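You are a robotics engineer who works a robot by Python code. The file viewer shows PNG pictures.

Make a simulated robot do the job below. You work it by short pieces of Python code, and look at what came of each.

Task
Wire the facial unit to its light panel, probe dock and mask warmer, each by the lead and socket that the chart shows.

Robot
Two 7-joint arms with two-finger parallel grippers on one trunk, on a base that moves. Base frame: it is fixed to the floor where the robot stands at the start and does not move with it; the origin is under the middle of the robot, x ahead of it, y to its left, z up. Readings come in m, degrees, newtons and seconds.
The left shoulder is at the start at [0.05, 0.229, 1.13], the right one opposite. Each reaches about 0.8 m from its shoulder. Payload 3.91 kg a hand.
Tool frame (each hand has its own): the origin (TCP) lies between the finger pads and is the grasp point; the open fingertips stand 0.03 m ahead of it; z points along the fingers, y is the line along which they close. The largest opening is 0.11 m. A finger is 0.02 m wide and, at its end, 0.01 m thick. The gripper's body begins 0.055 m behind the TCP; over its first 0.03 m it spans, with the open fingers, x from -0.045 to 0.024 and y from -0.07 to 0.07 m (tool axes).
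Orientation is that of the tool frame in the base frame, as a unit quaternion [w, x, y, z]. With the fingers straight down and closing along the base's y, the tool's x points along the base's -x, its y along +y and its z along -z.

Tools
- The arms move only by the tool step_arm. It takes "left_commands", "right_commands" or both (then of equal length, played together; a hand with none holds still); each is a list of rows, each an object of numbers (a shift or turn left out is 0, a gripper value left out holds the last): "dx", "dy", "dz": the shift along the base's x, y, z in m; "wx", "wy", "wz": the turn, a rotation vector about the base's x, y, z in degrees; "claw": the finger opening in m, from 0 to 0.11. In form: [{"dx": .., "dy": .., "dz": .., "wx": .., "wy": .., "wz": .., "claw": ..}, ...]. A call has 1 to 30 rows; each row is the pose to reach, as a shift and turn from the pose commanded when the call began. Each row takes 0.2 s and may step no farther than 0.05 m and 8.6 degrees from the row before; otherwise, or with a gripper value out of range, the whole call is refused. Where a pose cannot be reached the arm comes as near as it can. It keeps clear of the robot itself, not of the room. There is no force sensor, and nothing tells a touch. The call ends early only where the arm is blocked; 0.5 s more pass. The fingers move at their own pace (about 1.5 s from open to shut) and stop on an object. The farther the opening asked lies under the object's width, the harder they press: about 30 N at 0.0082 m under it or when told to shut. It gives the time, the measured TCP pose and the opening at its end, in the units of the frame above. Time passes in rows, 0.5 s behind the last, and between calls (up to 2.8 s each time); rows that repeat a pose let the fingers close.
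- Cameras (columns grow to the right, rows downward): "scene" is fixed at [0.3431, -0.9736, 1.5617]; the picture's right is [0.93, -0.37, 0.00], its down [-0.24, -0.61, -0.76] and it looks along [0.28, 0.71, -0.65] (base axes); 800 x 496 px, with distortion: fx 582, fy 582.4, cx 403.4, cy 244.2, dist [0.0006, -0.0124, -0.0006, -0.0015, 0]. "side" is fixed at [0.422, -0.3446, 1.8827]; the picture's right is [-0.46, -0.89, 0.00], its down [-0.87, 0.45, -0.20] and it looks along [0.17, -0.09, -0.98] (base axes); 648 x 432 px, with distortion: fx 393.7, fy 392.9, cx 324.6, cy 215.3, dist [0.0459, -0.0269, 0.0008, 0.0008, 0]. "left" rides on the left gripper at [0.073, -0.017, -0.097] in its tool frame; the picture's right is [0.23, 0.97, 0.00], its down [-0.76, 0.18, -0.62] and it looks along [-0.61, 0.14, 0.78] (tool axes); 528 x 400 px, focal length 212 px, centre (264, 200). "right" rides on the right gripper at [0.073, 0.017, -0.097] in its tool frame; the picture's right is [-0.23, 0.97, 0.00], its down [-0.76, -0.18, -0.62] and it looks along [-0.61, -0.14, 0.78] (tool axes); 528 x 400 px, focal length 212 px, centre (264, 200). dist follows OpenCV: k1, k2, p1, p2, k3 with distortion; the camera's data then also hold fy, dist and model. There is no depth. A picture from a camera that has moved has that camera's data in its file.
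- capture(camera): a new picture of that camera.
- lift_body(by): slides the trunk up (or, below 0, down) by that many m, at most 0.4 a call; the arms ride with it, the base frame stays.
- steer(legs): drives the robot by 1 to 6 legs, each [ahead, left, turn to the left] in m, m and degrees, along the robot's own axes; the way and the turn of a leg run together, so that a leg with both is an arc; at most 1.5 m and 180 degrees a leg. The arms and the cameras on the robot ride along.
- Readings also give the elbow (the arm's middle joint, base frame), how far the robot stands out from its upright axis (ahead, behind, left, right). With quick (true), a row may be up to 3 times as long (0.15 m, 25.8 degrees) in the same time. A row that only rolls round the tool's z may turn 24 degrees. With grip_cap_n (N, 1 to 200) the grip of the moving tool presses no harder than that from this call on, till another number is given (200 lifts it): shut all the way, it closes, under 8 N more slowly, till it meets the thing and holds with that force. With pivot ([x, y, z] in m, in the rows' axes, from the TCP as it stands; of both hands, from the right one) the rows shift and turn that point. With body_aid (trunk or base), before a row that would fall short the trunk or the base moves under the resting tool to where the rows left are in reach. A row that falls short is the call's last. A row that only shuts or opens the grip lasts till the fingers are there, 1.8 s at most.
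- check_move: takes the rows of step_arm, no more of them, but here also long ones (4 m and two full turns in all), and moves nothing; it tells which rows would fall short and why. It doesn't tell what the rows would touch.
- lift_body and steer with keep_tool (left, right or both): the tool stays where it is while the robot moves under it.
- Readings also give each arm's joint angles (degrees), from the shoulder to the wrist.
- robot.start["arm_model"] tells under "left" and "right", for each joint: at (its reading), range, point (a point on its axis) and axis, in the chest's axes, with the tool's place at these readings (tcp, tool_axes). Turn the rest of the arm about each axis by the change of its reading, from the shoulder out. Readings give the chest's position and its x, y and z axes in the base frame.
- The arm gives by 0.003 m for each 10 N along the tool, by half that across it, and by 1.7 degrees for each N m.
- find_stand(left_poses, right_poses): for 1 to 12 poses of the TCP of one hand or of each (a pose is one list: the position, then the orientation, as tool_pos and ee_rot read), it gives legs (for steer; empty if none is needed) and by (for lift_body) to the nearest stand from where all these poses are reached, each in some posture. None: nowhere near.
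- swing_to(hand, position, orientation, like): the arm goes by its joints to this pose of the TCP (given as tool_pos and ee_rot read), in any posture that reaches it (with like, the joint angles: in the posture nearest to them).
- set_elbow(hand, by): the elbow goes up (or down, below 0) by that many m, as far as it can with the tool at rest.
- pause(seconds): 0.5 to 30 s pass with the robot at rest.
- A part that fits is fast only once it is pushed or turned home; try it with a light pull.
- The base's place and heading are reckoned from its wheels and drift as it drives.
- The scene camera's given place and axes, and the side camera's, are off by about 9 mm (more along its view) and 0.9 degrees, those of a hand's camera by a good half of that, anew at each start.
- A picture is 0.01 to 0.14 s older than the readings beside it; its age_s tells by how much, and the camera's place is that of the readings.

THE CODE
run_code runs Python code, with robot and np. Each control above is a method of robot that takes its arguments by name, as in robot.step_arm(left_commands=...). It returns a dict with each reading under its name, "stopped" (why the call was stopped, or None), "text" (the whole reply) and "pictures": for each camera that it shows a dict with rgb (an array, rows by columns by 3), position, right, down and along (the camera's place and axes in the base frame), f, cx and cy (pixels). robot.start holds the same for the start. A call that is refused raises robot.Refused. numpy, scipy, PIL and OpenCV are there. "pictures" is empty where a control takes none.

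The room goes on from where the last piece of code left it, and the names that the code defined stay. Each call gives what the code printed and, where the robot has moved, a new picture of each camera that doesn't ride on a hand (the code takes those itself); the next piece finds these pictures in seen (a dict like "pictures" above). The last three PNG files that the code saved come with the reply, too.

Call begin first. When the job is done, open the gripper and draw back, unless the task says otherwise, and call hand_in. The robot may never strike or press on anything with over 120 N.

Request:
begin()

```text
The code runs in /workdir/runs/start0.
clock: 0.0
left_tool_pos: [0.3525, -0.0228, 1.22]
left_ee_rot: [0.001, -0.001, 1.0, 0.0]
left_finger_gap: 0.1101
left_joint angles: [120.9, 7.7, -74.2, 83.2, -59.8, 110.9, -94.4]
left_elbow: [0.3132, 0.2505, 1.2946]
right_tool_pos: [0.3161, -0.4902, 1.2115]
right_ee_rot: [0.0, -0.001, 1.0, 0.001]
right_finger_gap: 0.1098
right_joint angles: [114.4, -4.5, 64.6, 89.2, 63.3, 115.2, 83.6]
right_elbow: [0.3286, -0.2227, 1.2651]
trunk travel left (down, up): [-0.35, 0.153]
robot x, y, heading: [0.0, 0.0023, -0.0]
stands out: [0.397, 0.295, 0.315, 0.561]
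chest position: [-0.0, -0.001, 1.1298]
chest axes: [[1.0, 0.0, 0.0], [0.0, 1.0, 0.0], [0.0, 0.0, 1.0]]
at 0 s; pictures: scene, side
```

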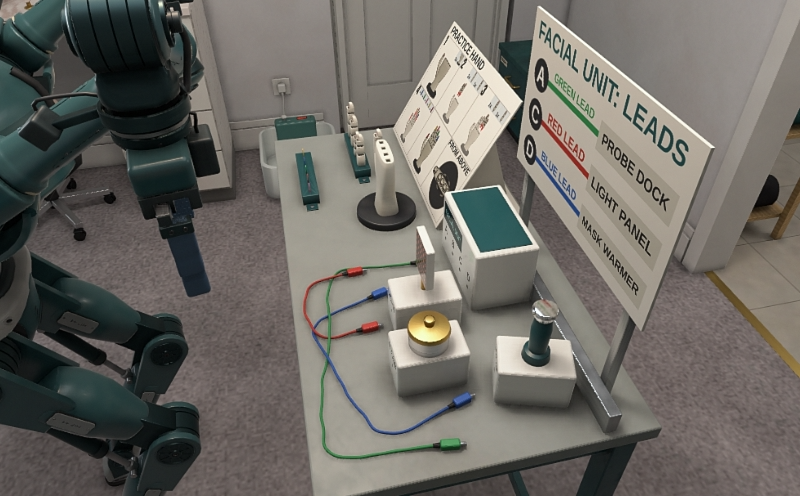

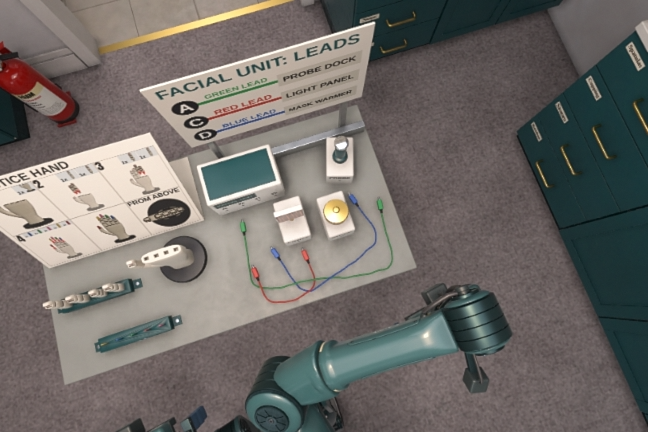

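```python
import numpy as np, cv2, json
from PIL import Image
s=robot.start
for k,v in s.items():
    if k not in('pictures','text'): print(k,v)
for k,p in s['pictures'].items():
    print(k,{a:b for a,b in p.items() if a!='rgb'})
def save(img,name,scale=1,box=None):
    im=Image.fromarray(img)
    if box: im=im.crop(box)
    im=im.resize((int(im.width*scale),int(im.height*scale)),Image.BICUBIC); im.save(name)
save(s['pictures']['scene']['rgb'],'a.png',3.5,(280,160,680,496))
save(s['pictures']['side']['rgb'],'b.png',5,(180,110,430,330))
```

```text
stopped None
clock 0.0
left_tool_pos [0.3525, -0.0228, 1.22]
left_ee_rot [0.001, -0.001, 1.0, 0.0]
left_finger_gap 0.1101
left_joint angles [120.9, 7.7, -74.2, 83.2, -59.8, 110.9, -94.4]
left_elbow [0.3132, 0.2505, 1.2946]
right_tool_pos [0.3161, -0.4902, 1.2115]
right_ee_rot [0.0, -0.001, 1.0, 0.001]
right_finger_gap 0.1098
right_joint angles [114.4, -4.5, 64.6, 89.2, 63.3, 115.2, 83.6]
right_elbow [0.3286, -0.2227, 1.2651]
trunk travel left (down, up) [-0.35, 0.153]
robot x, y, heading [0.0, 0.0023, -0.0]
stands out [0.397, 0.295, 0.315, 0.561]
chest position [-0.0, -0.001, 1.1298]
chest axes [[1.0, 0.0, 0.0], [0.0, 1.0, 0.0], [0.0, 0.0, 1.0]]
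arm_model {'left': {'at': [120.88, 7.72, -74.22, 83.18, -59.83, 110.94, -94.4], 'range': [[-66.0, 170.0], [-23.0, 147.0], [-147.0, 147.0], [2.0, 144.0], [-164.0, 164.0], [-115.0, 115.0], [-172.0, 172.0]], 'point': [[0.05, 0.1646, 0.0], [0.05, 0.229, 0.0], [0.1291, 0.2415, 0.0473], [0.3131, 0.2516, 0.1637], [0.337, 0.1672, 0.2074], [0.3518, -0.0227, 0.2805], [0.3518, -0.0228, 0.2255]], 'axis': [[0.0, -1.0, 0.0], [-0.5133, 0.0, 0.8582], [-0.8504, -0.1344, -0.5086], [0.5253, -0.2694, -0.8071], [-0.0727, 0.9309, -0.358], [0.997, 0.0779, 0.0002], [-0.0002, 0.0007, 1.0]], 'slides': [False, False, False, False, False, False, False], 'tcp': [0.3519, -0.0229, 0.0905], 'tool_axes': [[-1.0, -0.0011, -0.0002], [-0.0011, 1.0, -0.0007], [0.0002, -0.0007, -1.0]]}, 'right': {'at': [114.45, -4.48, 64.59, 89.22, 63.28, 115.16, 83.57], 'range': [[-66.0, 170.0], [-23.0, 147.0], [-147.0, 147.0], [2.0, 144.0], [-164.0, 164.0], [-115.0, 115.0], [-172.0, 172.0]], 'point': [[0.05, -0.1646, 0.0], [0.05, -0.229, 0.0], [0.1344, -0.2217, 0.0384], [0.3291, -0.2228, 0.1363], [0.3376, -0.3073, 0.1853], [0.317, -0.4908, 0.2721], [0.317, -0.4908, 0.2171]], 'axis': [[0.0, -1.0, 0.0], [0.4139, 0.0, -0.9103], [0.9076, 0.0781, 0.4126], [0.4043, -0.4278, -0.8084], [-0.101, -0.8994, 0.4254], [0.9937, -0.1116, -0.0002], [-0.0002, -0.0002, -1.0]], 'slides': [False, False, False, False, False, False, False], 'tcp': [0.3169, -0.4908, 0.0821], 'tool_axes': [[-1.0, -0.0003, 0.0002], [-0.0003, 1.0, -0.0002], [-0.0002, -0.0002, -1.0]]}}
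scene {'position': array([ 0.3431, -0.9736,  1.5617]), 'right': array([ 0.9298, -0.368 ,  0.    ]), 'down': array([-0.2398, -0.6059, -0.7585]), 'along': array([ 0.2791,  0.7053, -0.6517]), 'f': 582.0, 'cx': 403.4, 'cy': 244.2, 'fy': 582.4, 'dist': array([ 0.0006, -0.0124, -0.0006, -0.0015,  0.    ]), 'model': 'radial', 'age_s': 0.024}
right {'position': array([ 0.2424, -0.4729,  1.3091]), 'right': array([ 2.251e-01,  9.743e-01, -7.000e-04]), 'down': array([ 0.7622, -0.1758,  0.623 ]), 'along': array([ 0.6069, -0.1407, -0.7821]), 'f': 212.5, 'cx': 264.0, 'cy': 200.0, 'age_s': 0.044}
left {'position': array([ 0.2789, -0.0394,  1.3175]), 'right': array([-2.283e-01,  9.736e-01,  3.000e-04]), 'down': array([0.762 , 0.1785, 0.6225]), 'along': array([ 0.6059,  0.1424, -0.7827]), 'f': 212.5, 'cx': 264.0, 'cy': 200.0, 'age_s': 0.022}
side {'position': array([ 0.422 , -0.3446,  1.8827]), 'right': array([-0.461 , -0.8874,  0.    ]), 'down': array([-0.8703,  0.4522, -0.1951]), 'along': array([ 0.1731, -0.0899, -0.9808]), 'f': 393.7, 'cx': 324.6, 'cy': 215.3, 'fy': 392.9, 'dist': array([ 0.0459, -0.0269,  0.0008,  0.0008,  0.    ]), 'model': 'radial', 'age_s': 0.049}
at 0 s; pictures: a.png, b.png
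```

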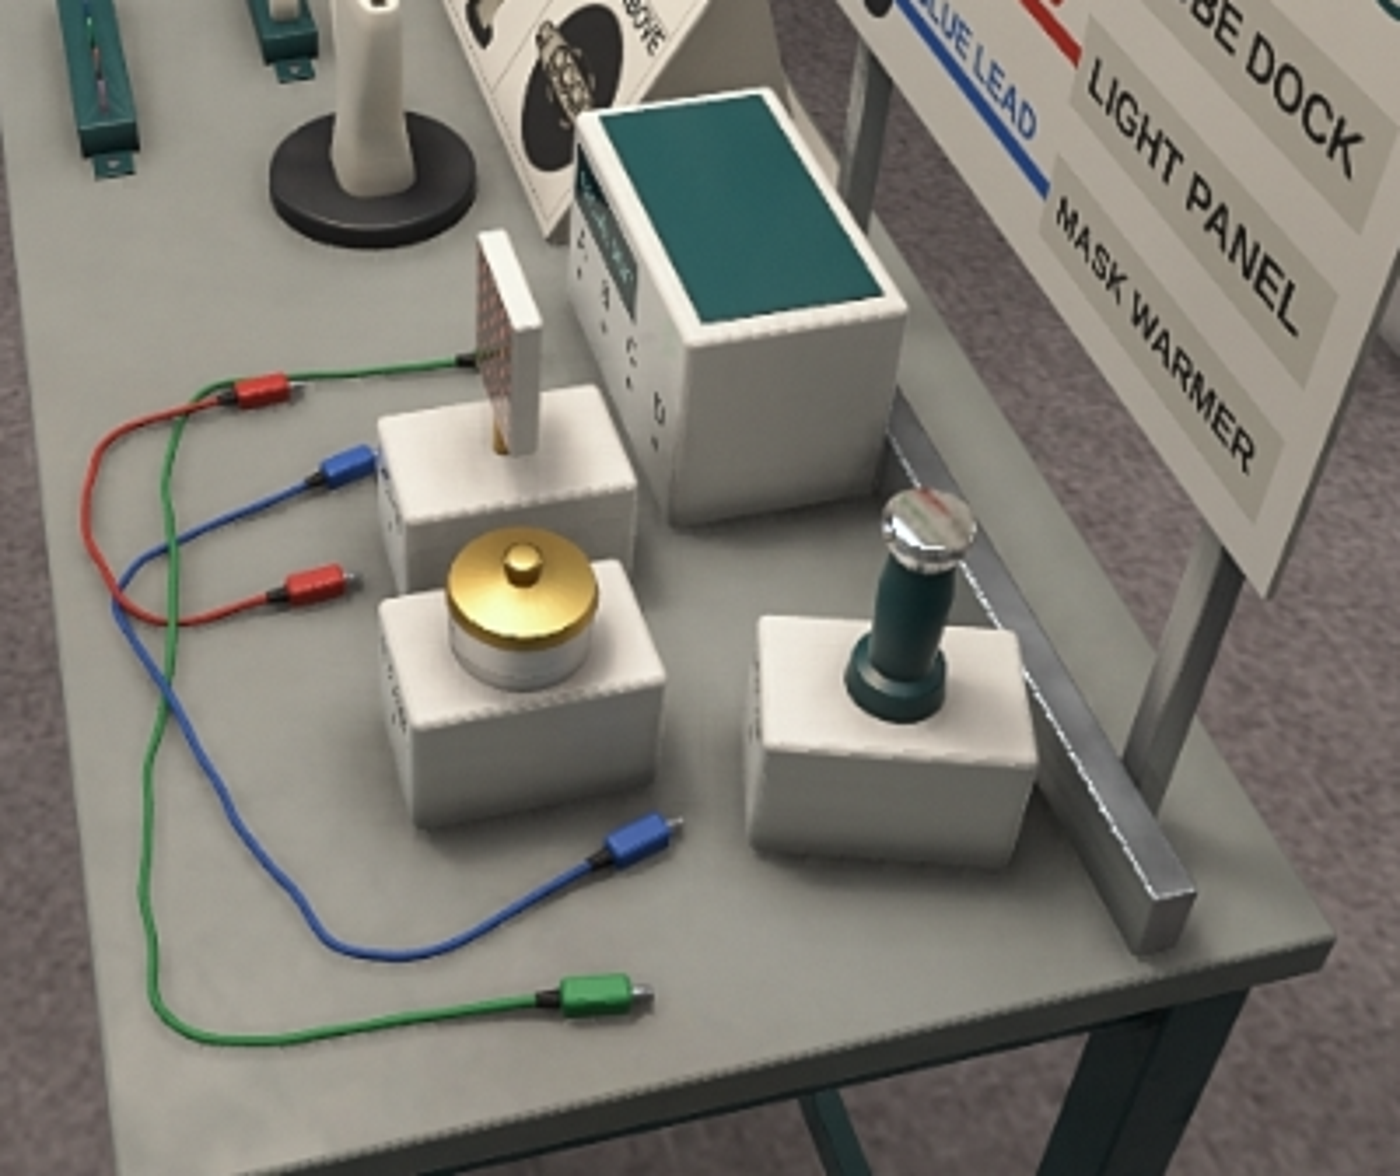

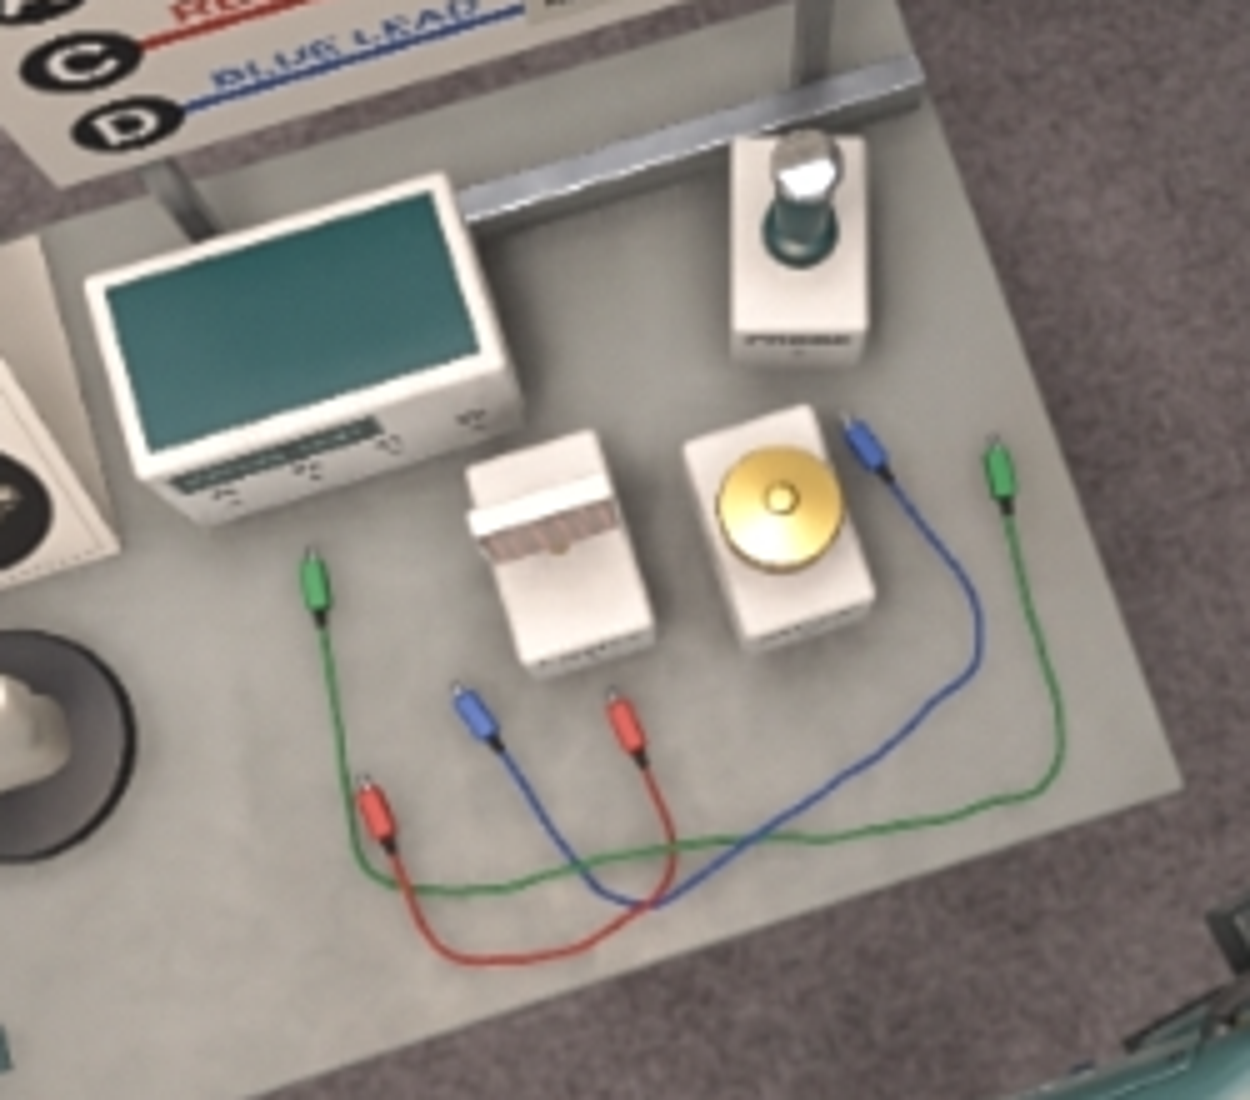

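```python
from scipy.spatial.transform import Rotation as Rot
np.set_printoptions(precision=4,suppress=True)
def Kd(p):
    K=np.array([[p['f'],0,p['cx']],[0,p.get('fy',p['f']),p['cy']],[0,0,1.]])
    return K,np.array(p.get('dist',np.zeros(5)),float)
def Rc(p):
    R=np.array([p['right'],p['down'],p['along']],float).T
    U,_,Vt=np.linalg.svd(R); return U@Vt
def ray(p,u,v):
    K,d=Kd(p); n=cv2.undistortPoints(np.array([[[u,v]]],float),K,d)[0,0]
    r=Rc(p)@np.array([n[0],n[1],1]); return np.array(p['position'],float),r/np.linalg.norm(r)
def proj(p,X):
    K,d=Kd(p); X=np.atleast_2d(X).astype(float); Xc=(X-p['position'])@Rc(p)
    return cv2.projectPoints(Xc,np.zeros(3),np.zeros(3),K,d)[0][:,0]
def tri(obs):
    A=np.zeros((3,3));b=np.zeros(3)
    for p,u,v in obs:
        o,r=ray(p,u,v);M=np.eye(3)-np.outer(r,r);A+=M;b+=M@o
    X=np.linalg.solve(A,b)
    return X,[np.round(proj(p,X)[0]-[u,v],1).tolist() for p,u,v in obs]
def onz(p,u,v,z):
    o,r=ray(p,u,v);return o+r*(z-o[2])/r[2]
P=s['pictures'];sc=P['scene'];sd=P['side']
A=lambda x,y:(sc,280+x/3.5,160+y/3.5)
B=lambda x,y:(sd,180+x/5,110+y/5)
pts={'green2':(A(595,995),B(998,470)),'blue2':(A(638,840),B(865,447)),'red2':(A(315,585),B(625,725)),'red1':(A(262,390),B(375,813)),'blue1':(A(350,467),B(475,715)),
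'unit top FR':(A(690,338),B(505,365)),'unit top FL':(A(578,115),B(137,472)),'unit top BR':(A(905,310),B(443,175)),'unit bot FR':(A(672,525),B(522,425)),
'warm top FR':(A(412,722),B(873,597)),'warm top FL':(A(382,602),B(742,643)),'knob':(A(521,555),B(782,497)),'probe FR':(A(762,748),B(868,330)),'probe FL':(A(760,618),B(733,333)),'light FL':(A(380,420),B(523,668)),'probe top':(A(930,525),B(806,168))}
for k,o in pts.items(): print(k,*tri(o))
save(P['left']['rgb'],'a.png',2);save(P['right']['rgb'],'b.png',2)
```

```text
green2 [ 0.5665 -0.5921  0.8164] [[1.2, -0.3], [0.2, 0.6]]
blue2 [ 0.6131 -0.533   0.817 ] [[0.4, -0.1], [0.1, 0.2]]
red2 [ 0.5346 -0.3442  0.8144] [[1.7, -0.4], [0.3, 1.0]]
red1 [ 0.5538 -0.2038  0.8141] [[1.9, -0.4], [0.4, 1.3]]
blue1 [ 0.5774 -0.2745  0.8134] [[1.5, -0.3], [0.3, 1.0]]
unit top FR [ 0.7095 -0.3724  0.94  ] [[0.9, -0.2], [0.1, 0.6]]
unit top FL [ 0.7421 -0.1872  0.9341] [[2.4, -0.7], [0.5, 1.9]]
unit top BR [ 0.8143 -0.3887  0.9368] [[1.0, -0.3], [0.1, 0.7]]
unit bot FR [ 0.7132 -0.3693  0.8106] [[0.9, -0.2], [0.1, 0.6]]
warm top FR [ 0.5285 -0.4872  0.8837] [[1.0, -0.3], [0.2, 0.6]]
warm top FL [ 0.5402 -0.4171  0.8774] [[0.2, -0.1], [0.0, 0.1]]
knob [ 0.5866 -0.4633  0.9372] [[1.4, -0.4], [0.2, 0.8]]
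probe FR [ 0.6554 -0.5523  0.8846] [[1.0, -0.3], [0.1, 0.5]]
probe FL [ 0.6884 -0.4891  0.8812] [[0.4, -0.1], [0.1, 0.3]]
light FL [ 0.5796 -0.3114  0.879 ] [[0.7, -0.2], [0.1, 0.4]]
probe top [ 0.7196 -0.5443  0.9826] [[-0.1, 0.0], [-0.0, -0.1]]
at 0 s; pictures: a.png, b.png
```

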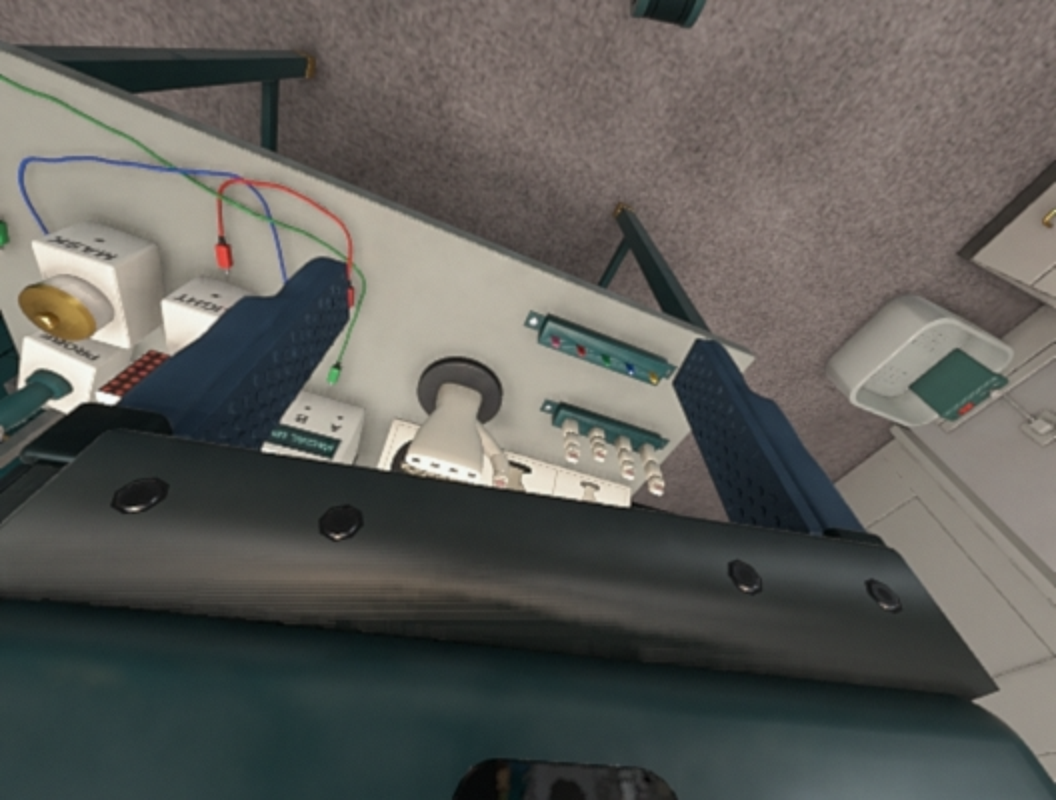

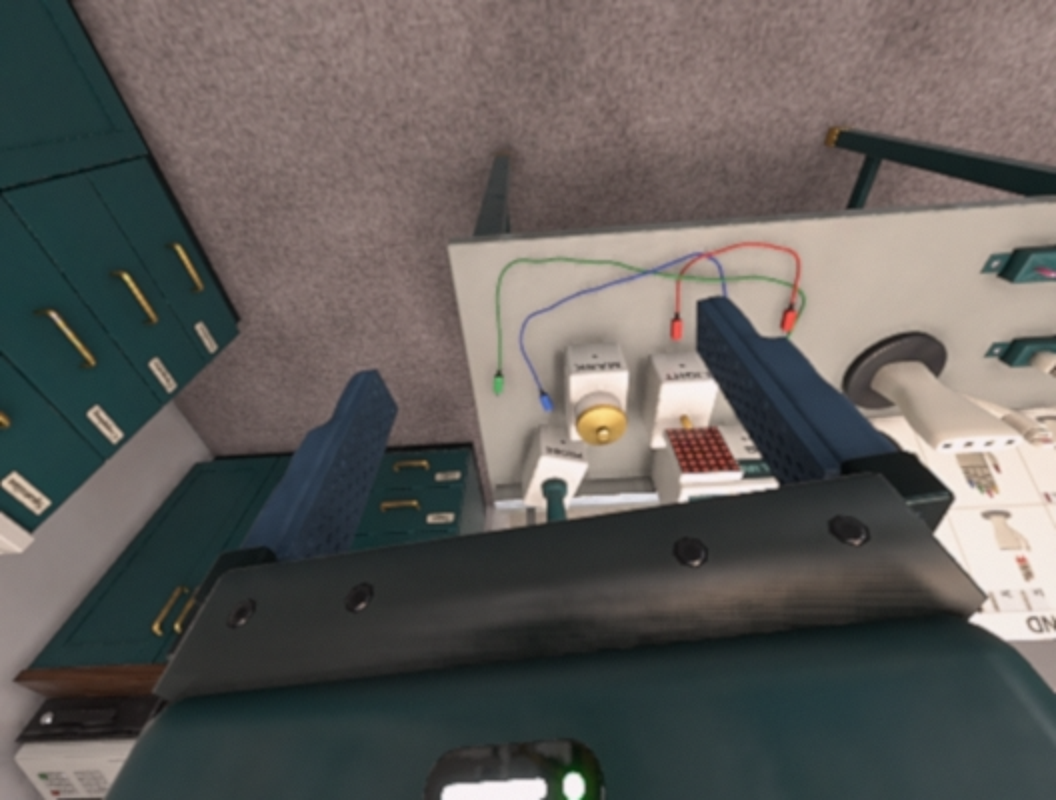

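```python
for n,(u,v) in {'tableFR':(416,267),'tableFL':(65,383),'tableBR':(352,110)}.items(): print(n,onz(sd,u,v,0.81))
for n,(u,v,z) in {'lightFL':(523,668,.88),'lightFR':(655,628,.88),'lightBR':(595,430,.88),'lightBL':(466,467,.88),'panelL':(470,515,.99),'panelR':(610,478,.99),
 'maskBL':(685,443,.88),'maskBR':(808,405,.88),'probeBL':(732,138,.88),'probeBR':(866,138,.88),'A':(233,502,.85),'B':(315,477,.85),'C':(397,452,.85),'D':(478,428,.85),'green1':(315,585,.815)}.items():
    print(n,onz(*B(u,v),z))
print(tri([A(540,325),B(610,485)]),tri([A(483,233),B(470,515)]))
print(tri([A(655,443),B(478,428)]),tri([A(580,272),B(233,502)]))
```

```text
tableFR [ 0.3713 -0.596   0.81  ]
tableFL [0.5304 0.3369 0.81  ]
tableBR [ 0.8537 -0.6591  0.81  ]
lightFL [ 0.5805 -0.3116  0.88  ]
lightFR [ 0.5678 -0.3809  0.88  ]
lightBR [ 0.6758 -0.4008  0.88  ]
lightBL [ 0.689  -0.3321  0.88  ]
panelL [ 0.6384 -0.3251  0.99  ]
panelR [ 0.6242 -0.3905  0.99  ]
maskBL [ 0.6478 -0.4395  0.88  ]
maskBR [ 0.6363 -0.5063  0.88  ]
probeBL [ 0.7869 -0.5396  0.88  ]
probeBR [ 0.7535 -0.6037  0.88  ]
A [ 0.7371 -0.2128  0.85  ]
B [ 0.7294 -0.2575  0.85  ]
C [ 0.7216 -0.3024  0.85  ]
D [ 0.7135 -0.3469  0.85  ]
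green1 [ 0.6846 -0.2286  0.815 ]
(array([ 0.6225, -0.3893,  0.9893]), [[-0.7, 0.2], [-0.1, -0.5]]) (array([ 0.6317, -0.3237,  0.99  ]), [[4.1, -1.1], [0.7, 2.8]])
(array([ 0.7123, -0.3465,  0.8476]), [[1.0, -0.3], [0.2, 0.7]]) (array([ 0.7349, -0.2117,  0.8467]), [[1.6, -0.5], [0.3, 1.1]])
at 0 s; pictures: none, as the robot has not moved
```

```python
from scipy.spatial.transform import Slerp
YAW=-10.0
def Rz(a): return Rot.from_euler('z',a,degrees=True).as_matrix()
def Ry(a): return Rot.from_euler('y',a,degrees=True).as_matrix()
def Rx(a): return Rot.from_euler('x',a,degrees=True).as_matrix()
def T(u,v,z): return Rz(YAW)@np.array([u,v,z],float)
def Ti(X): return np.asarray(X)@Rz(YAW)
R0=np.diag([-1.,1,-1])
def ORI(yaw=0,tilt=0,spin=0): return Rz(YAW+yaw)@Ry(-tilt)@R0@Rz(spin)
def q2R(q): return Rot.from_quat([q[1],q[2],q[3],q[0]]).as_matrix()
def R2q(R):
    q=Rot.from_matrix(R).as_quat(); return [float(q[3]),float(q[0]),float(q[1]),float(q[2])]
last=dict(s)
def upd(r):
    global last
    for k,v in r.items():
        if k not in('pictures',): last[k]=v
    if r.get('stopped'): print('STOPPED',r['stopped'])
    return r
def pose(h): return np.array(last[h+'_tool_pos'],float),q2R(last[h+'_ee_rot'])
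r=upd(robot.steer(legs=[[0.02,-0.28,0],[0,0,-10]]))
print(r['text'])
```

```text
clock: 3.8
left_tool_pos: [0.362, -0.3624, 1.2211]
left_ee_rot: [0.001, 0.088, 0.996, 0.0]
left_finger_gap: 0.1101
left_joint angles: [120.9, 7.7, -74.2, 83.2, -59.8, 111.0, -94.4]
left_elbow: [0.3718, -0.0861, 1.2927]
right_tool_pos: [0.2461, -0.8171, 1.212]
right_ee_rot: [0.0, 0.088, 0.996, 0.0]
right_finger_gap: 0.1098
right_joint angles: [114.5, -4.5, 64.6, 89.2, 63.3, 115.2, 83.6]
right_elbow: [0.3043, -0.5568, 1.2673]
trunk travel left (down, up): [-0.35, 0.153]
robot x, y, heading: [0.0231, -0.2778, -10.1]
stands out: [0.397, 0.295, 0.315, 0.56]
chest position: [0.0203, -0.2772, 1.1298]
chest axes: [[0.9843, -0.1763, -0.0001], [0.1763, 0.9843, -0.0004], [0.0002, 0.0004, 1.0]]
at 4 s; pictures: scene, side
```

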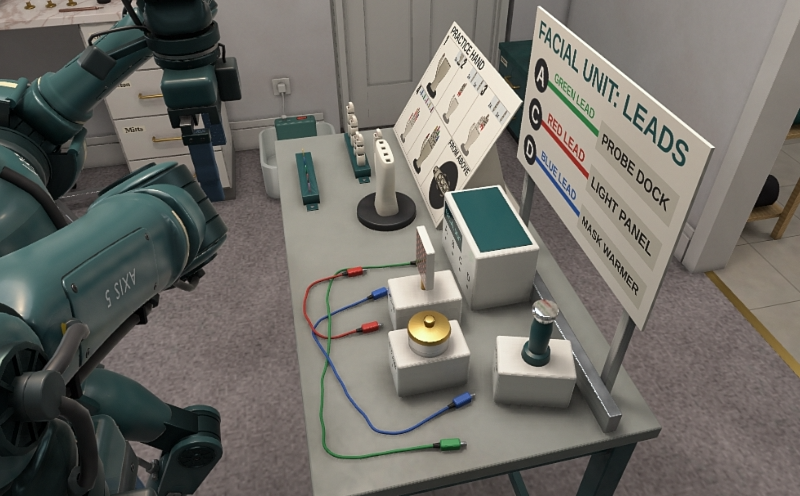

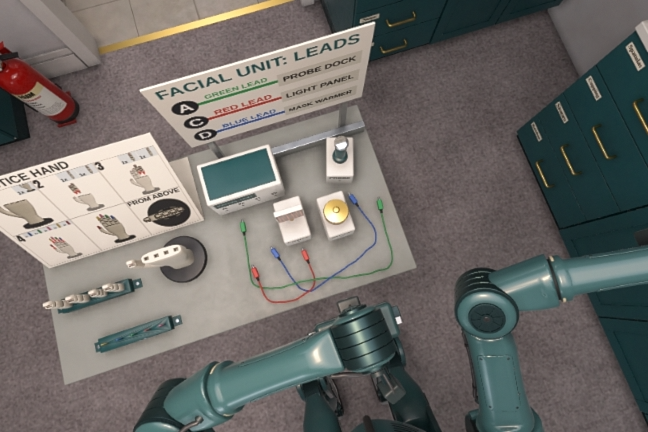

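```python
cmd={h:pose(h) for h in('left','right')}
LOG=[]
def mkrows(h,way,step=0.03,astep=6.0,claw=None,hold=0,start=None):
    p0,Rr=cmd[h] if start is None else start
    rows=[];pa,Ra=p0,Rr
    for pb,Rb in way:
        pb=np.array(pb,float); Rb=Ra if Rb is None else Rb
        ang=np.degrees(Rot.from_matrix(Rb@Ra.T).magnitude())
        n=max(1,int(np.ceil(max(np.linalg.norm(pb-pa)/step,ang/astep)-1e-9)))
        rv=Rot.from_matrix(Rb@Ra.T).as_rotvec()
        for i in range(1,n+1):
            rows.append((pa+(pb-pa)*i/n,Rot.from_rotvec(rv*i/n).as_matrix()@Ra))
        pa,Ra=pb,Rb
    rows+= [rows[-1]]*hold
    return rows
def torows(h,rows,claw=None):
    p0,Rr=cmd[h];out=[]
    for p,R in rows:
        d=p-p0;w=Rot.from_matrix(R@Rr.T).as_rotvec(degrees=True)
        o=dict(dx=float(d[0]),dy=float(d[1]),dz=float(d[2]),wx=float(w[0]),wy=float(w[1]),wz=float(w[2]))
        if claw is not None:o['claw']=float(claw)
        out.append(o)
    return out
def err(h):
    p,R=pose(h);return Ti(p-cmd[h][0])*1000,Ti(Rot.from_matrix(R@cmd[h][1].T).as_rotvec(degrees=True))
def stat(h):
    p,R=pose(h);e=err(h)
    print(h,'uvz',Ti(p),'err mm',np.round(e[0],1),'deg',np.round(e[1],2),'gap',last[h+'_finger_gap'],'q',last[h+'_joint angles'],'elb',np.round(Ti(last[h+'_elbow']),3),'chz',last['chest position'][2])
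def path(h,way,step=0.03,astep=6.0,claw=None,hold=1,quiet=False,**kw):
    rows=mkrows(h,way,step,astep,hold=hold)
    for i in range(0,len(rows),30):
        ch=rows[i:i+30]
        r=upd(robot.step_arm(**{h+'_commands':torows(h,ch,claw)},**kw))
        cmd[h]=ch[-1]
        e=err(h)
        if r.get('stopped') or np.linalg.norm(e[0])>8 or np.linalg.norm(e[1])>4:
            print('PROBLEM',r['text']);cmd[h]=pose(h);stat(h);raise RuntimeError('move failed')
    LOG.append((h,cmd[h],pose(h)))
    if not quiet: stat(h)
    return r
def go(h,p,R=None,**kw): return path(h,[(p,R)],**kw)
def rel(h,du=0,dv=0,dz=0,**kw): return go(h,cmd[h][0]+T(du,dv,dz),None,**kw)
def grip(h,c,n=2,**kw):
    r=upd(robot.step_arm(**{h+'_commands':[{'claw':float(c)}]*n},**kw));print(h,'gap',last[h+'_finger_gap']);return r
def chk(h,way):
    rows=mkrows(h,way,0.1,20)
    r=robot.check_move(**{h+'_commands':torows(h,rows)});print(r['text'])
PICS=[]
def cap(c,name=None,scale=2,box=None):
    r=upd(robot.capture(camera=c));p=r['pictures'][c]
    p['cam']=c
    if c in cmd: p['tool']=pose(c);p['cmd']=cmd[c];p['gap']=last[c+'_finger_gap']
    p['tools']={h:pose(h) for h in cmd};p['cmds']=dict(cmd)
    p['id']=len(PICS);PICS.append(p)
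    if name: show(p,name,scale,box)
    print('pic',p['id'],c)
    return p
def show(p,name,scale=2,box=None): save(p['rgb'],name,scale,box)
for h in cmd: stat(h)
print(Ti(last['chest position']))
chk('left',[(T(0.45,-0.05,1.15),ORI(0,10)),(T(0.62,-0.12,1.0),ORI(0,20))])
chk('right',[(T(0.45,-0.5,1.15),ORI(0,10)),(T(0.55,-0.33,0.95),ORI(0,20))])
```

```text
left uvz [ 0.4194 -0.294   1.2211] err mm [0. 0. 0.] deg [0. 0. 0.] gap 0.1101 q [120.9, 7.7, -74.2, 83.2, -59.8, 111.0, -94.4] elb [ 0.381 -0.02   1.293] chz 1.1298
right uvz [ 0.3842 -0.762   1.212 ] err mm [0. 0. 0.] deg [0. 0. 0.] gap 0.1098 q [114.5, -4.5, 64.6, 89.2, 63.3, 115.2, 83.6] elb [ 0.396 -0.495  1.267] chz 1.1298
[ 0.0681 -0.2695  1.1298]
every row is in reach
right hand would fall short: row 1, 2, 3, 4, 5, 6 (row 1: the arm would meet the other arm; short by 0.007 m and 0.0 degrees; another posture of the arm reaches the last pose; with body_aid the robot looks for a place from which the rows are in reach)
at 4 s; pictures: scene, side
```

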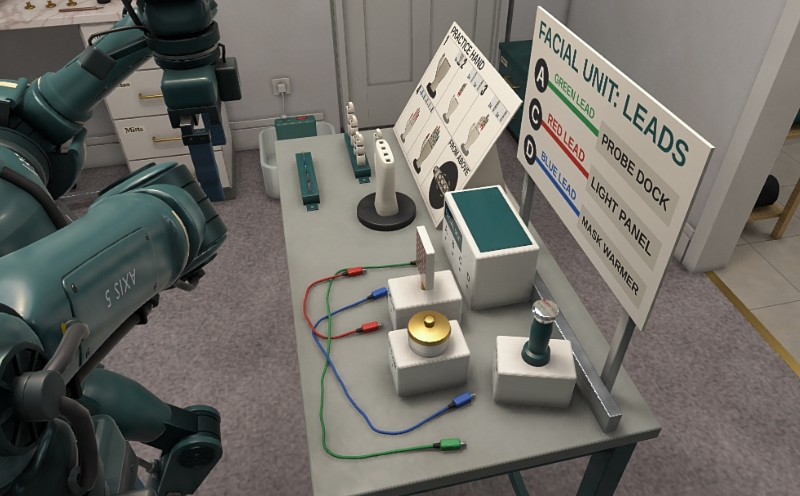

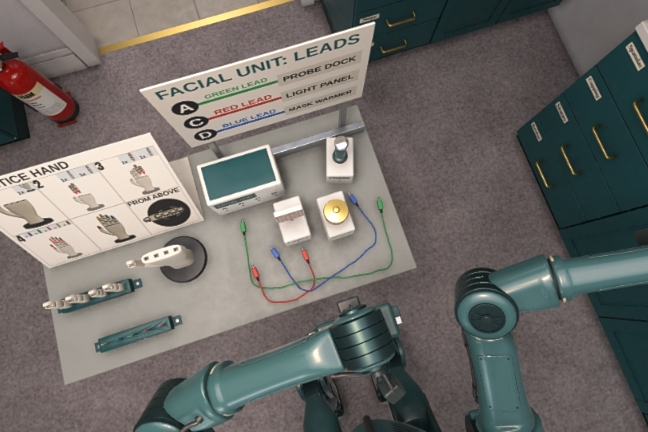

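```python
print('hand base',Ti(onz(sd,183,260,0.825)),'hand top',Ti(tri([(sc,385,150),(sd,160,256)])[0]), 'thumb',Ti(tri([(sc,378,132),(sd,130,264)])[0]))
go('left',T(0.56,-0.28,1.05),ORI(0,0))
cap('left','a.png')
go('left',T(0.60,-0.14,0.96),ORI(0,15))
cap('left','b.png')
```

```text
hand base [0.6734 0.0673 0.825 ] hand top [0.6716 0.0737 0.9583] thumb [0.6716 0.1421 0.9605]
left uvz [ 0.5613 -0.2792  1.0515] err mm [1.3 0.8 1.5] deg [ 0.  -0.  -0.1] gap 0.1101 q [107.2, 8.3, -94.7, 72.8, -73.1, 93.0, -115.6] elb [ 0.414 -0.018  1.219] chz 1.1293
pic 0 left
left uvz [ 0.6006 -0.1403  0.9591] err mm [ 0.6 -0.3 -0.9] deg [-0.07  0.23 -0.19] gap 0.1101 q [101.1, 32.7, -102.6, 94.2, -94.1, 75.6, -117.7] elb [0.386 0.107 1.176] chz 1.1284
pic 1 left
at 8 s; pictures: scene, side, a.png, b.png
```

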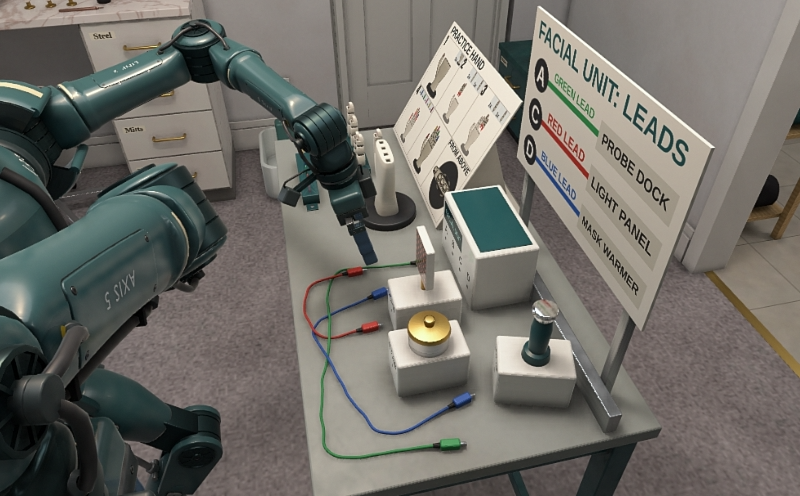

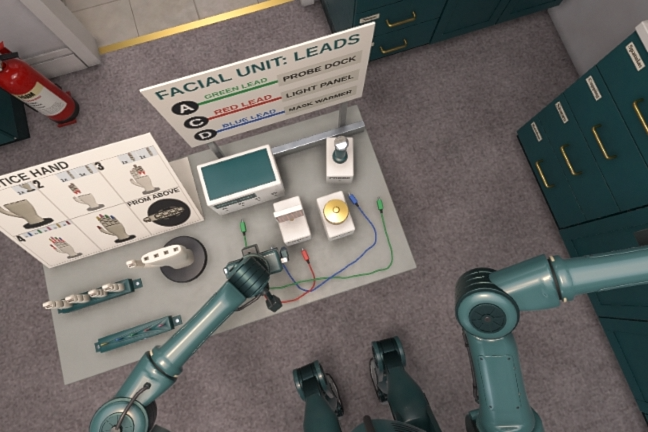

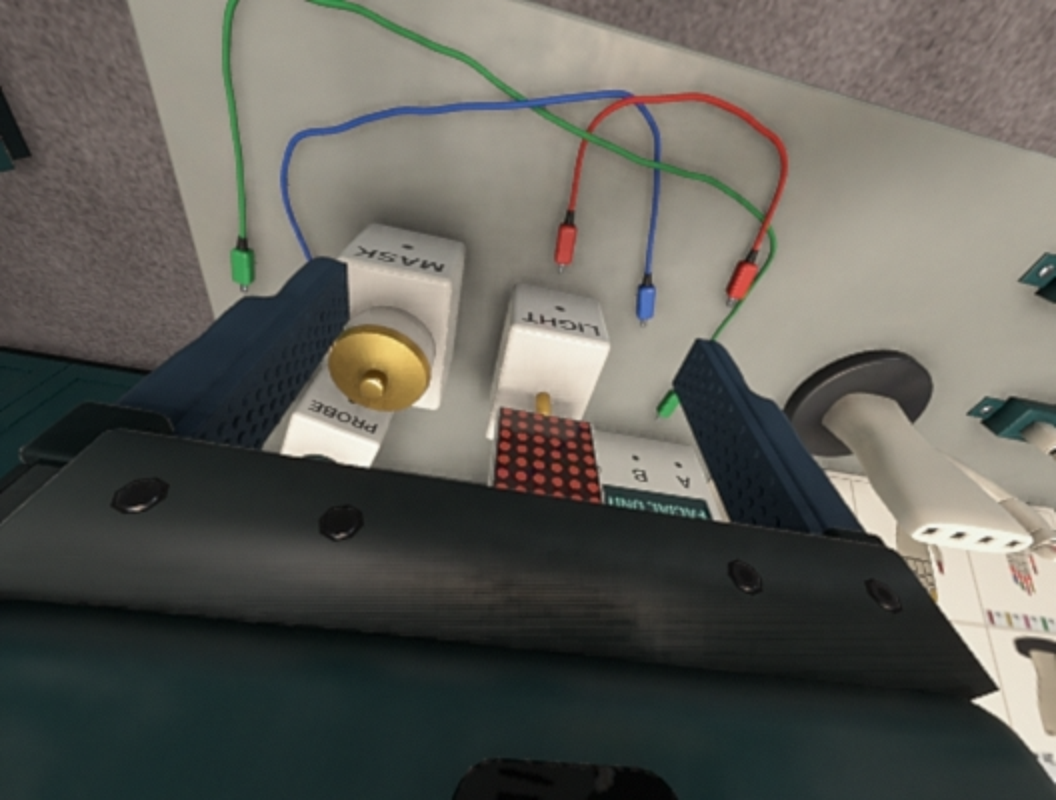

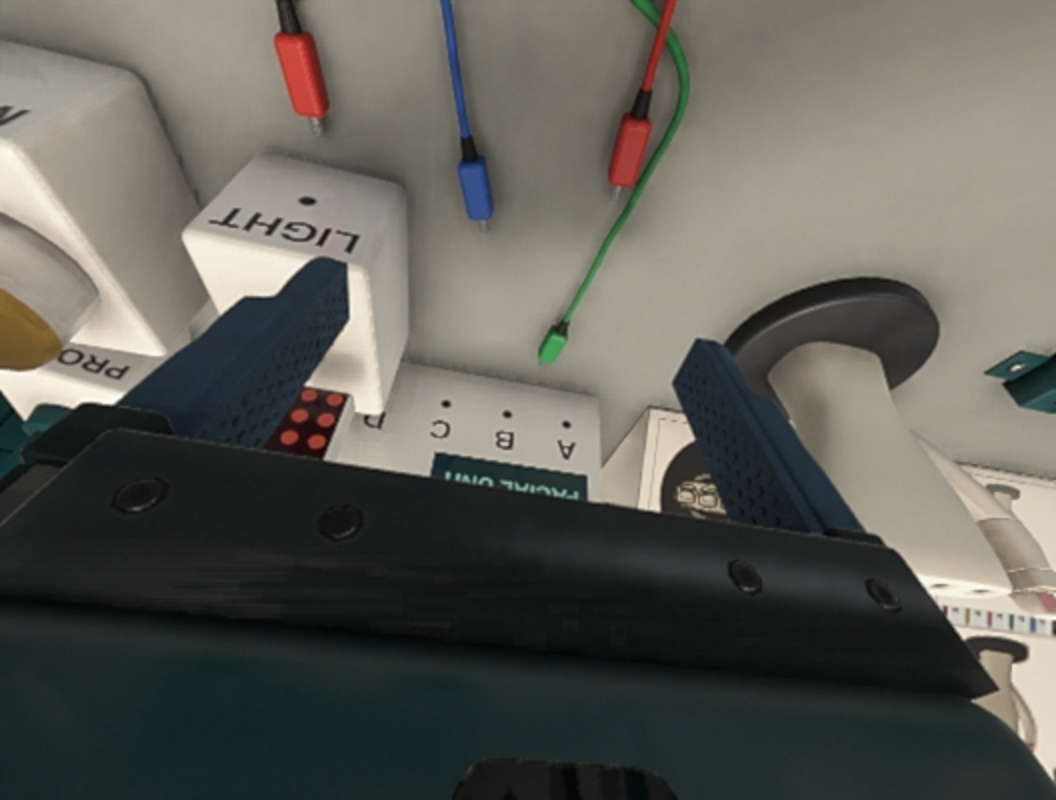

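```python
def vcam(p,X,f=1200,size=(700,500),up=(0,0,1)):
    o=np.array(p['position'],float);a=np.asarray(X)-o;a=a/np.linalg.norm(a)
    rgt=np.cross(a,np.array(up,float));rgt/=np.linalg.norm(rgt);dn=np.cross(a,rgt)
    v=dict(position=o,right=rgt,down=dn,along=a,f=f,cx=size[0]/2,cy=size[1]/2)
    uu,vv=np.meshgrid(np.arange(size[0]),np.arange(size[1]))
    D=((uu-v['cx'])/f)[...,None]*rgt+((vv-v['cy'])/f)[...,None]*dn+a
    m=projf(p,o+D.reshape(-1,3)).reshape(size[1],size[0],2).astype(np.float32)
    v['rgb']=cv2.remap(p['rgb'],m[...,0],m[...,1],cv2.INTER_CUBIC);v['map']=m
    return v
def projf(p,X):
    K,d=Kd(p);Xc=(np.atleast_2d(X)-p['position'])@Rc(p);z=np.maximum(Xc[:,2],1e-4);x=Xc[:,0]/z;y=Xc[:,1]/z
    if np.any(d):
        r2=x*x+y*y;k=1+d[0]*r2+d[1]*r2*r2
        x,y=x*k+2*d[2]*x*y+d[3]*(r2+2*x*x),y*k+d[2]*(r2+2*y*y)+2*d[3]*x*y
    return np.stack([K[0,0]*x+K[0,2],K[1,1]*y+K[1,2]],1)
def mosaic(ims,name,cols=2):
    h=max(i.shape[0] for i in ims);w=max(i.shape[1] for i in ims);rows=(len(ims)+cols-1)//cols
    M=np.zeros((rows*h,cols*w,3),np.uint8)
    for k,i in enumerate(ims): M[k//cols*h:k//cols*h+i.shape[0],k%cols*w:k%cols*w+i.shape[1]]=i
    Image.fromarray(M).save(name)
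def ORI2(yaw=0,tilt=0,roll=0,spin=0): return Rz(YAW+yaw)@Rx(-roll)@Ry(-tilt)@R0@Rz(spin)   # roll>0: the hand leans to the left
ids=[]
for (u,v,z,yaw,tilt,roll) in [(0.66,-0.11,0.92,0,25,0),(0.705,-0.11,0.89,0,30,0),(0.66,-0.10,0.90,-25,30,0),(0.60,-0.11,0.89,-35,15,0),(0.57,-0.13,0.88,0,0,0),(0.55,-0.15,0.90,20,25,0)]:
    go('left',T(u,v,z),ORI2(yaw,tilt,roll));ids.append(cap('left')['id'])
mosaic([PICS[i]['rgb'][::-1,::-1] for i in ids],'a.png',2)
v=vcam(PICS[ids[1]],T(0.75,-0.12,0.84),f=800,size=(1000,700));save(v['rgb'],'b.png')
v=vcam(PICS[ids[4]],T(0.60,-0.16,0.815),f=900,size=(1100,700));save(v['rgb'],'c.png')
```

```text
left uvz [ 0.6612 -0.1104  0.9188] err mm [ 1.2 -0.4 -1.2] deg [-0.02  0.08  0.01] gap 0.1101 q [95.9, 33.3, -106.3, 87.5, -106.6, 63.3, -119.2] elb [0.387 0.112 1.157] chz 1.1337
pic 2 left
left uvz [ 0.7058 -0.1089  0.8903] err mm [0.8 1.1 0.3] deg [-0.21  0.21  0.09] gap 0.1101 q [91.2, 28.7, -106.8, 76.6, -111.0, 56.1, -121.5] elb [0.401 0.092 1.133] chz 1.1337
pic 3 left
left uvz [ 0.6616 -0.0999  0.9013] err mm [1.6 0.1 1.3] deg [ 0.13 -0.04 -0.15] gap 0.1101 q [92.3, 40.5, -105.7, 89.2, -103.2, 48.9, -149.6] elb [0.365 0.144 1.14 ] chz 1.1337
pic 4 left
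left uvz [ 0.6006 -0.11    0.8914] err mm [0.6 0.  1.4] deg [0.02 0.2  0.18] gap 0.1101 q [94.1, 39.4, -106.4, 93.2, -92.7, 62.0, -159.8] elb [0.373 0.141 1.147] chz 1.1337
pic 5 left
left uvz [ 0.5706 -0.1288  0.8799] err mm [ 0.6  1.2 -0.1] deg [-0.02  0.23  0.13] gap 0.1101 q [94.2, 30.8, -108.0, 88.1, -85.5, 74.4, -123.5] elb [0.395 0.1   1.152] chz 1.1362
pic 6 left
left uvz [ 0.5507 -0.1509  0.9009] err mm [ 0.7 -0.9  0.9] deg [-0.22  0.02 -0.06] gap 0.1101 q [99.6, 29.5, -113.0, 109.2, -113.6, 75.2, -74.5] elb [0.397 0.095 1.174] chz 1.1362
pic 7 left
at 16 s; pictures: scene, side, a.png, b.png, c.png
```

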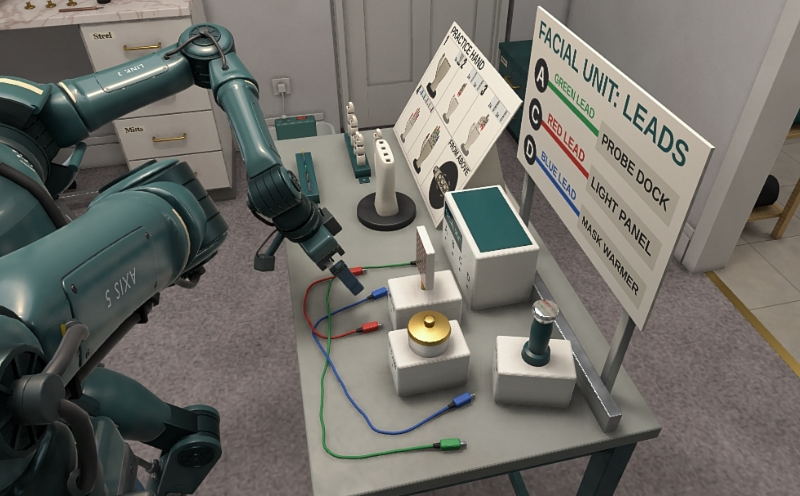

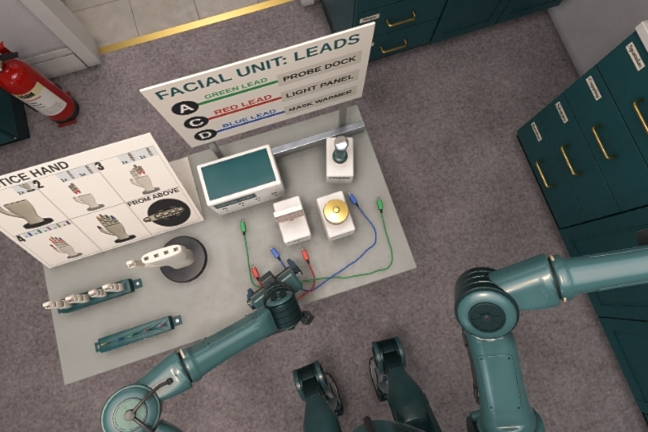

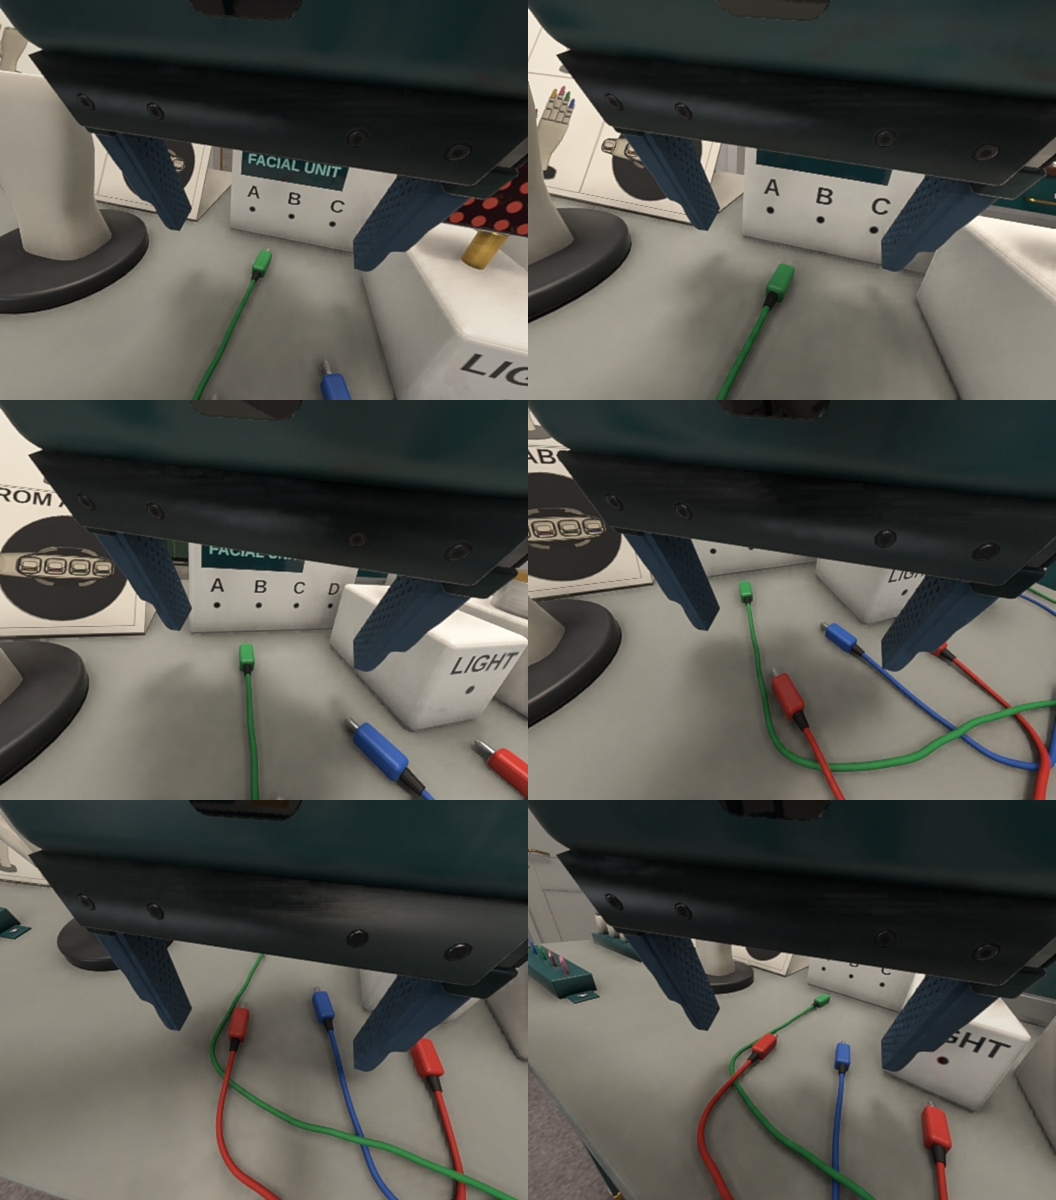

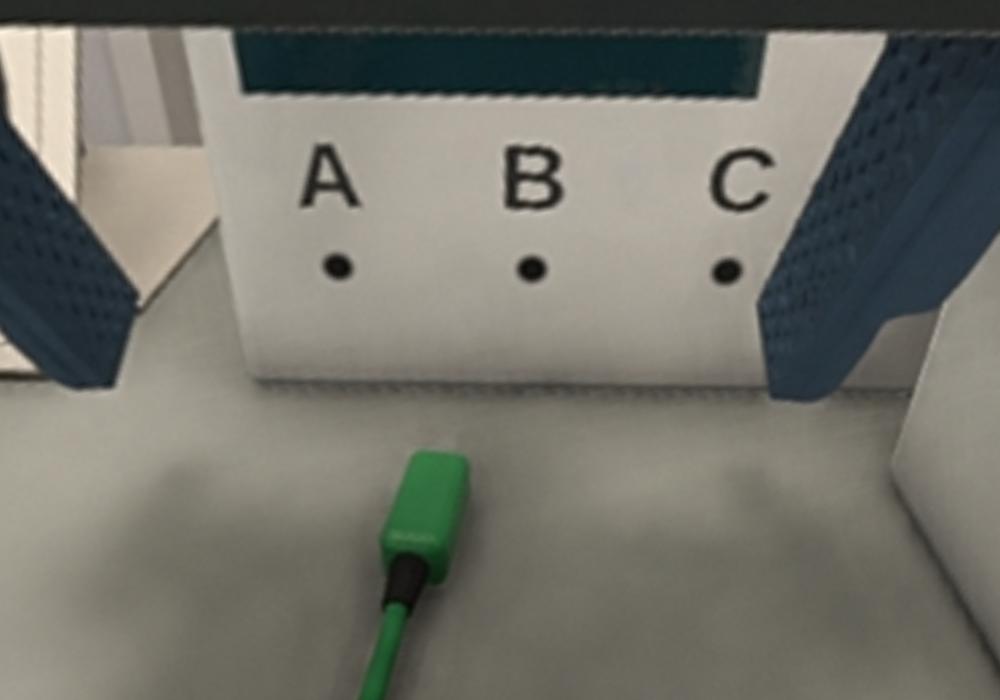

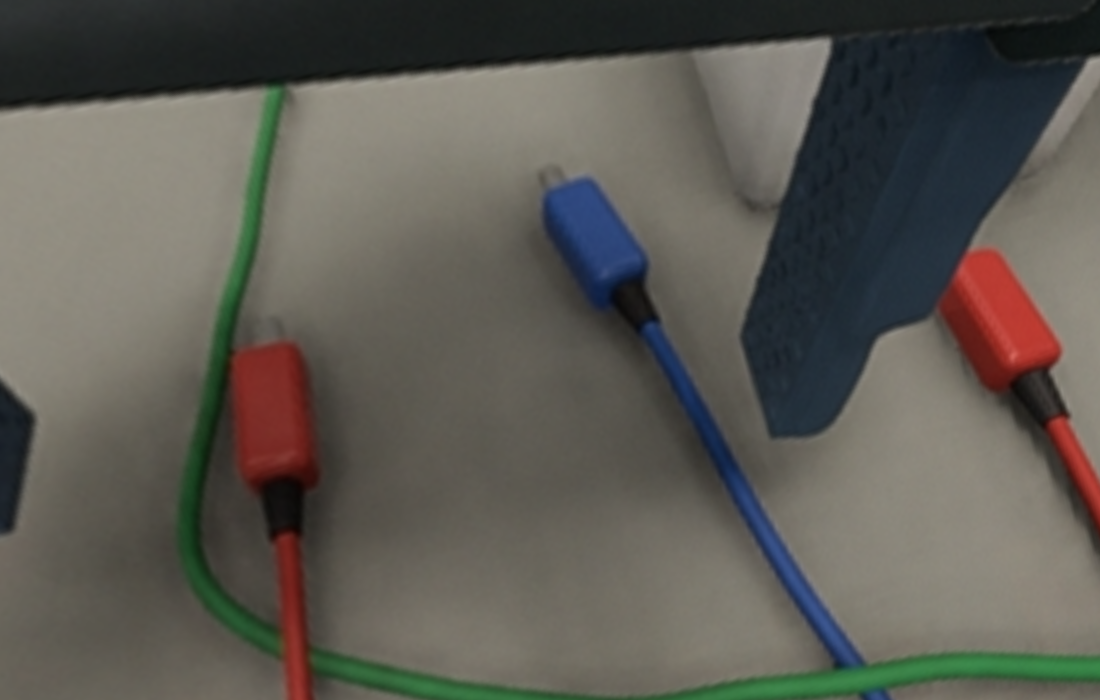

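```python
for (u,v,z,yaw,tilt,roll) in [(0.56,-0.24,0.90,0,30,0),(0.56,-0.33,0.90,0,30,0),(0.55,-0.28,0.90,-25,30,0),(0.56,-0.28,0.92,0,30,30),(0.56,-0.28,0.92,10,30,-20),(0.56,-0.15,0.93,0,30,0),(0.67,-0.115,0.91,-10,30,25),(0.66,-0.115,0.92,0,30,-15),(0.70,-0.125,0.89,-15,30,0),(0.58,-0.13,0.93,-10,35,0)]:
    go('left',T(u,v,z),ORI2(yaw,tilt,roll),quiet=True);ids.append(cap('left')['id'])
mosaic([PICS[i]['rgb'][::-1,::-1] for i in ids[6:]],'a.png',3)
```

```text
pic 8 left
pic 9 left
pic 10 left
pic 11 left
pic 12 left
pic 13 left
pic 14 left
pic 15 left
pic 16 left
pic 17 left
at 32 s; pictures: scene, side, a.png
```

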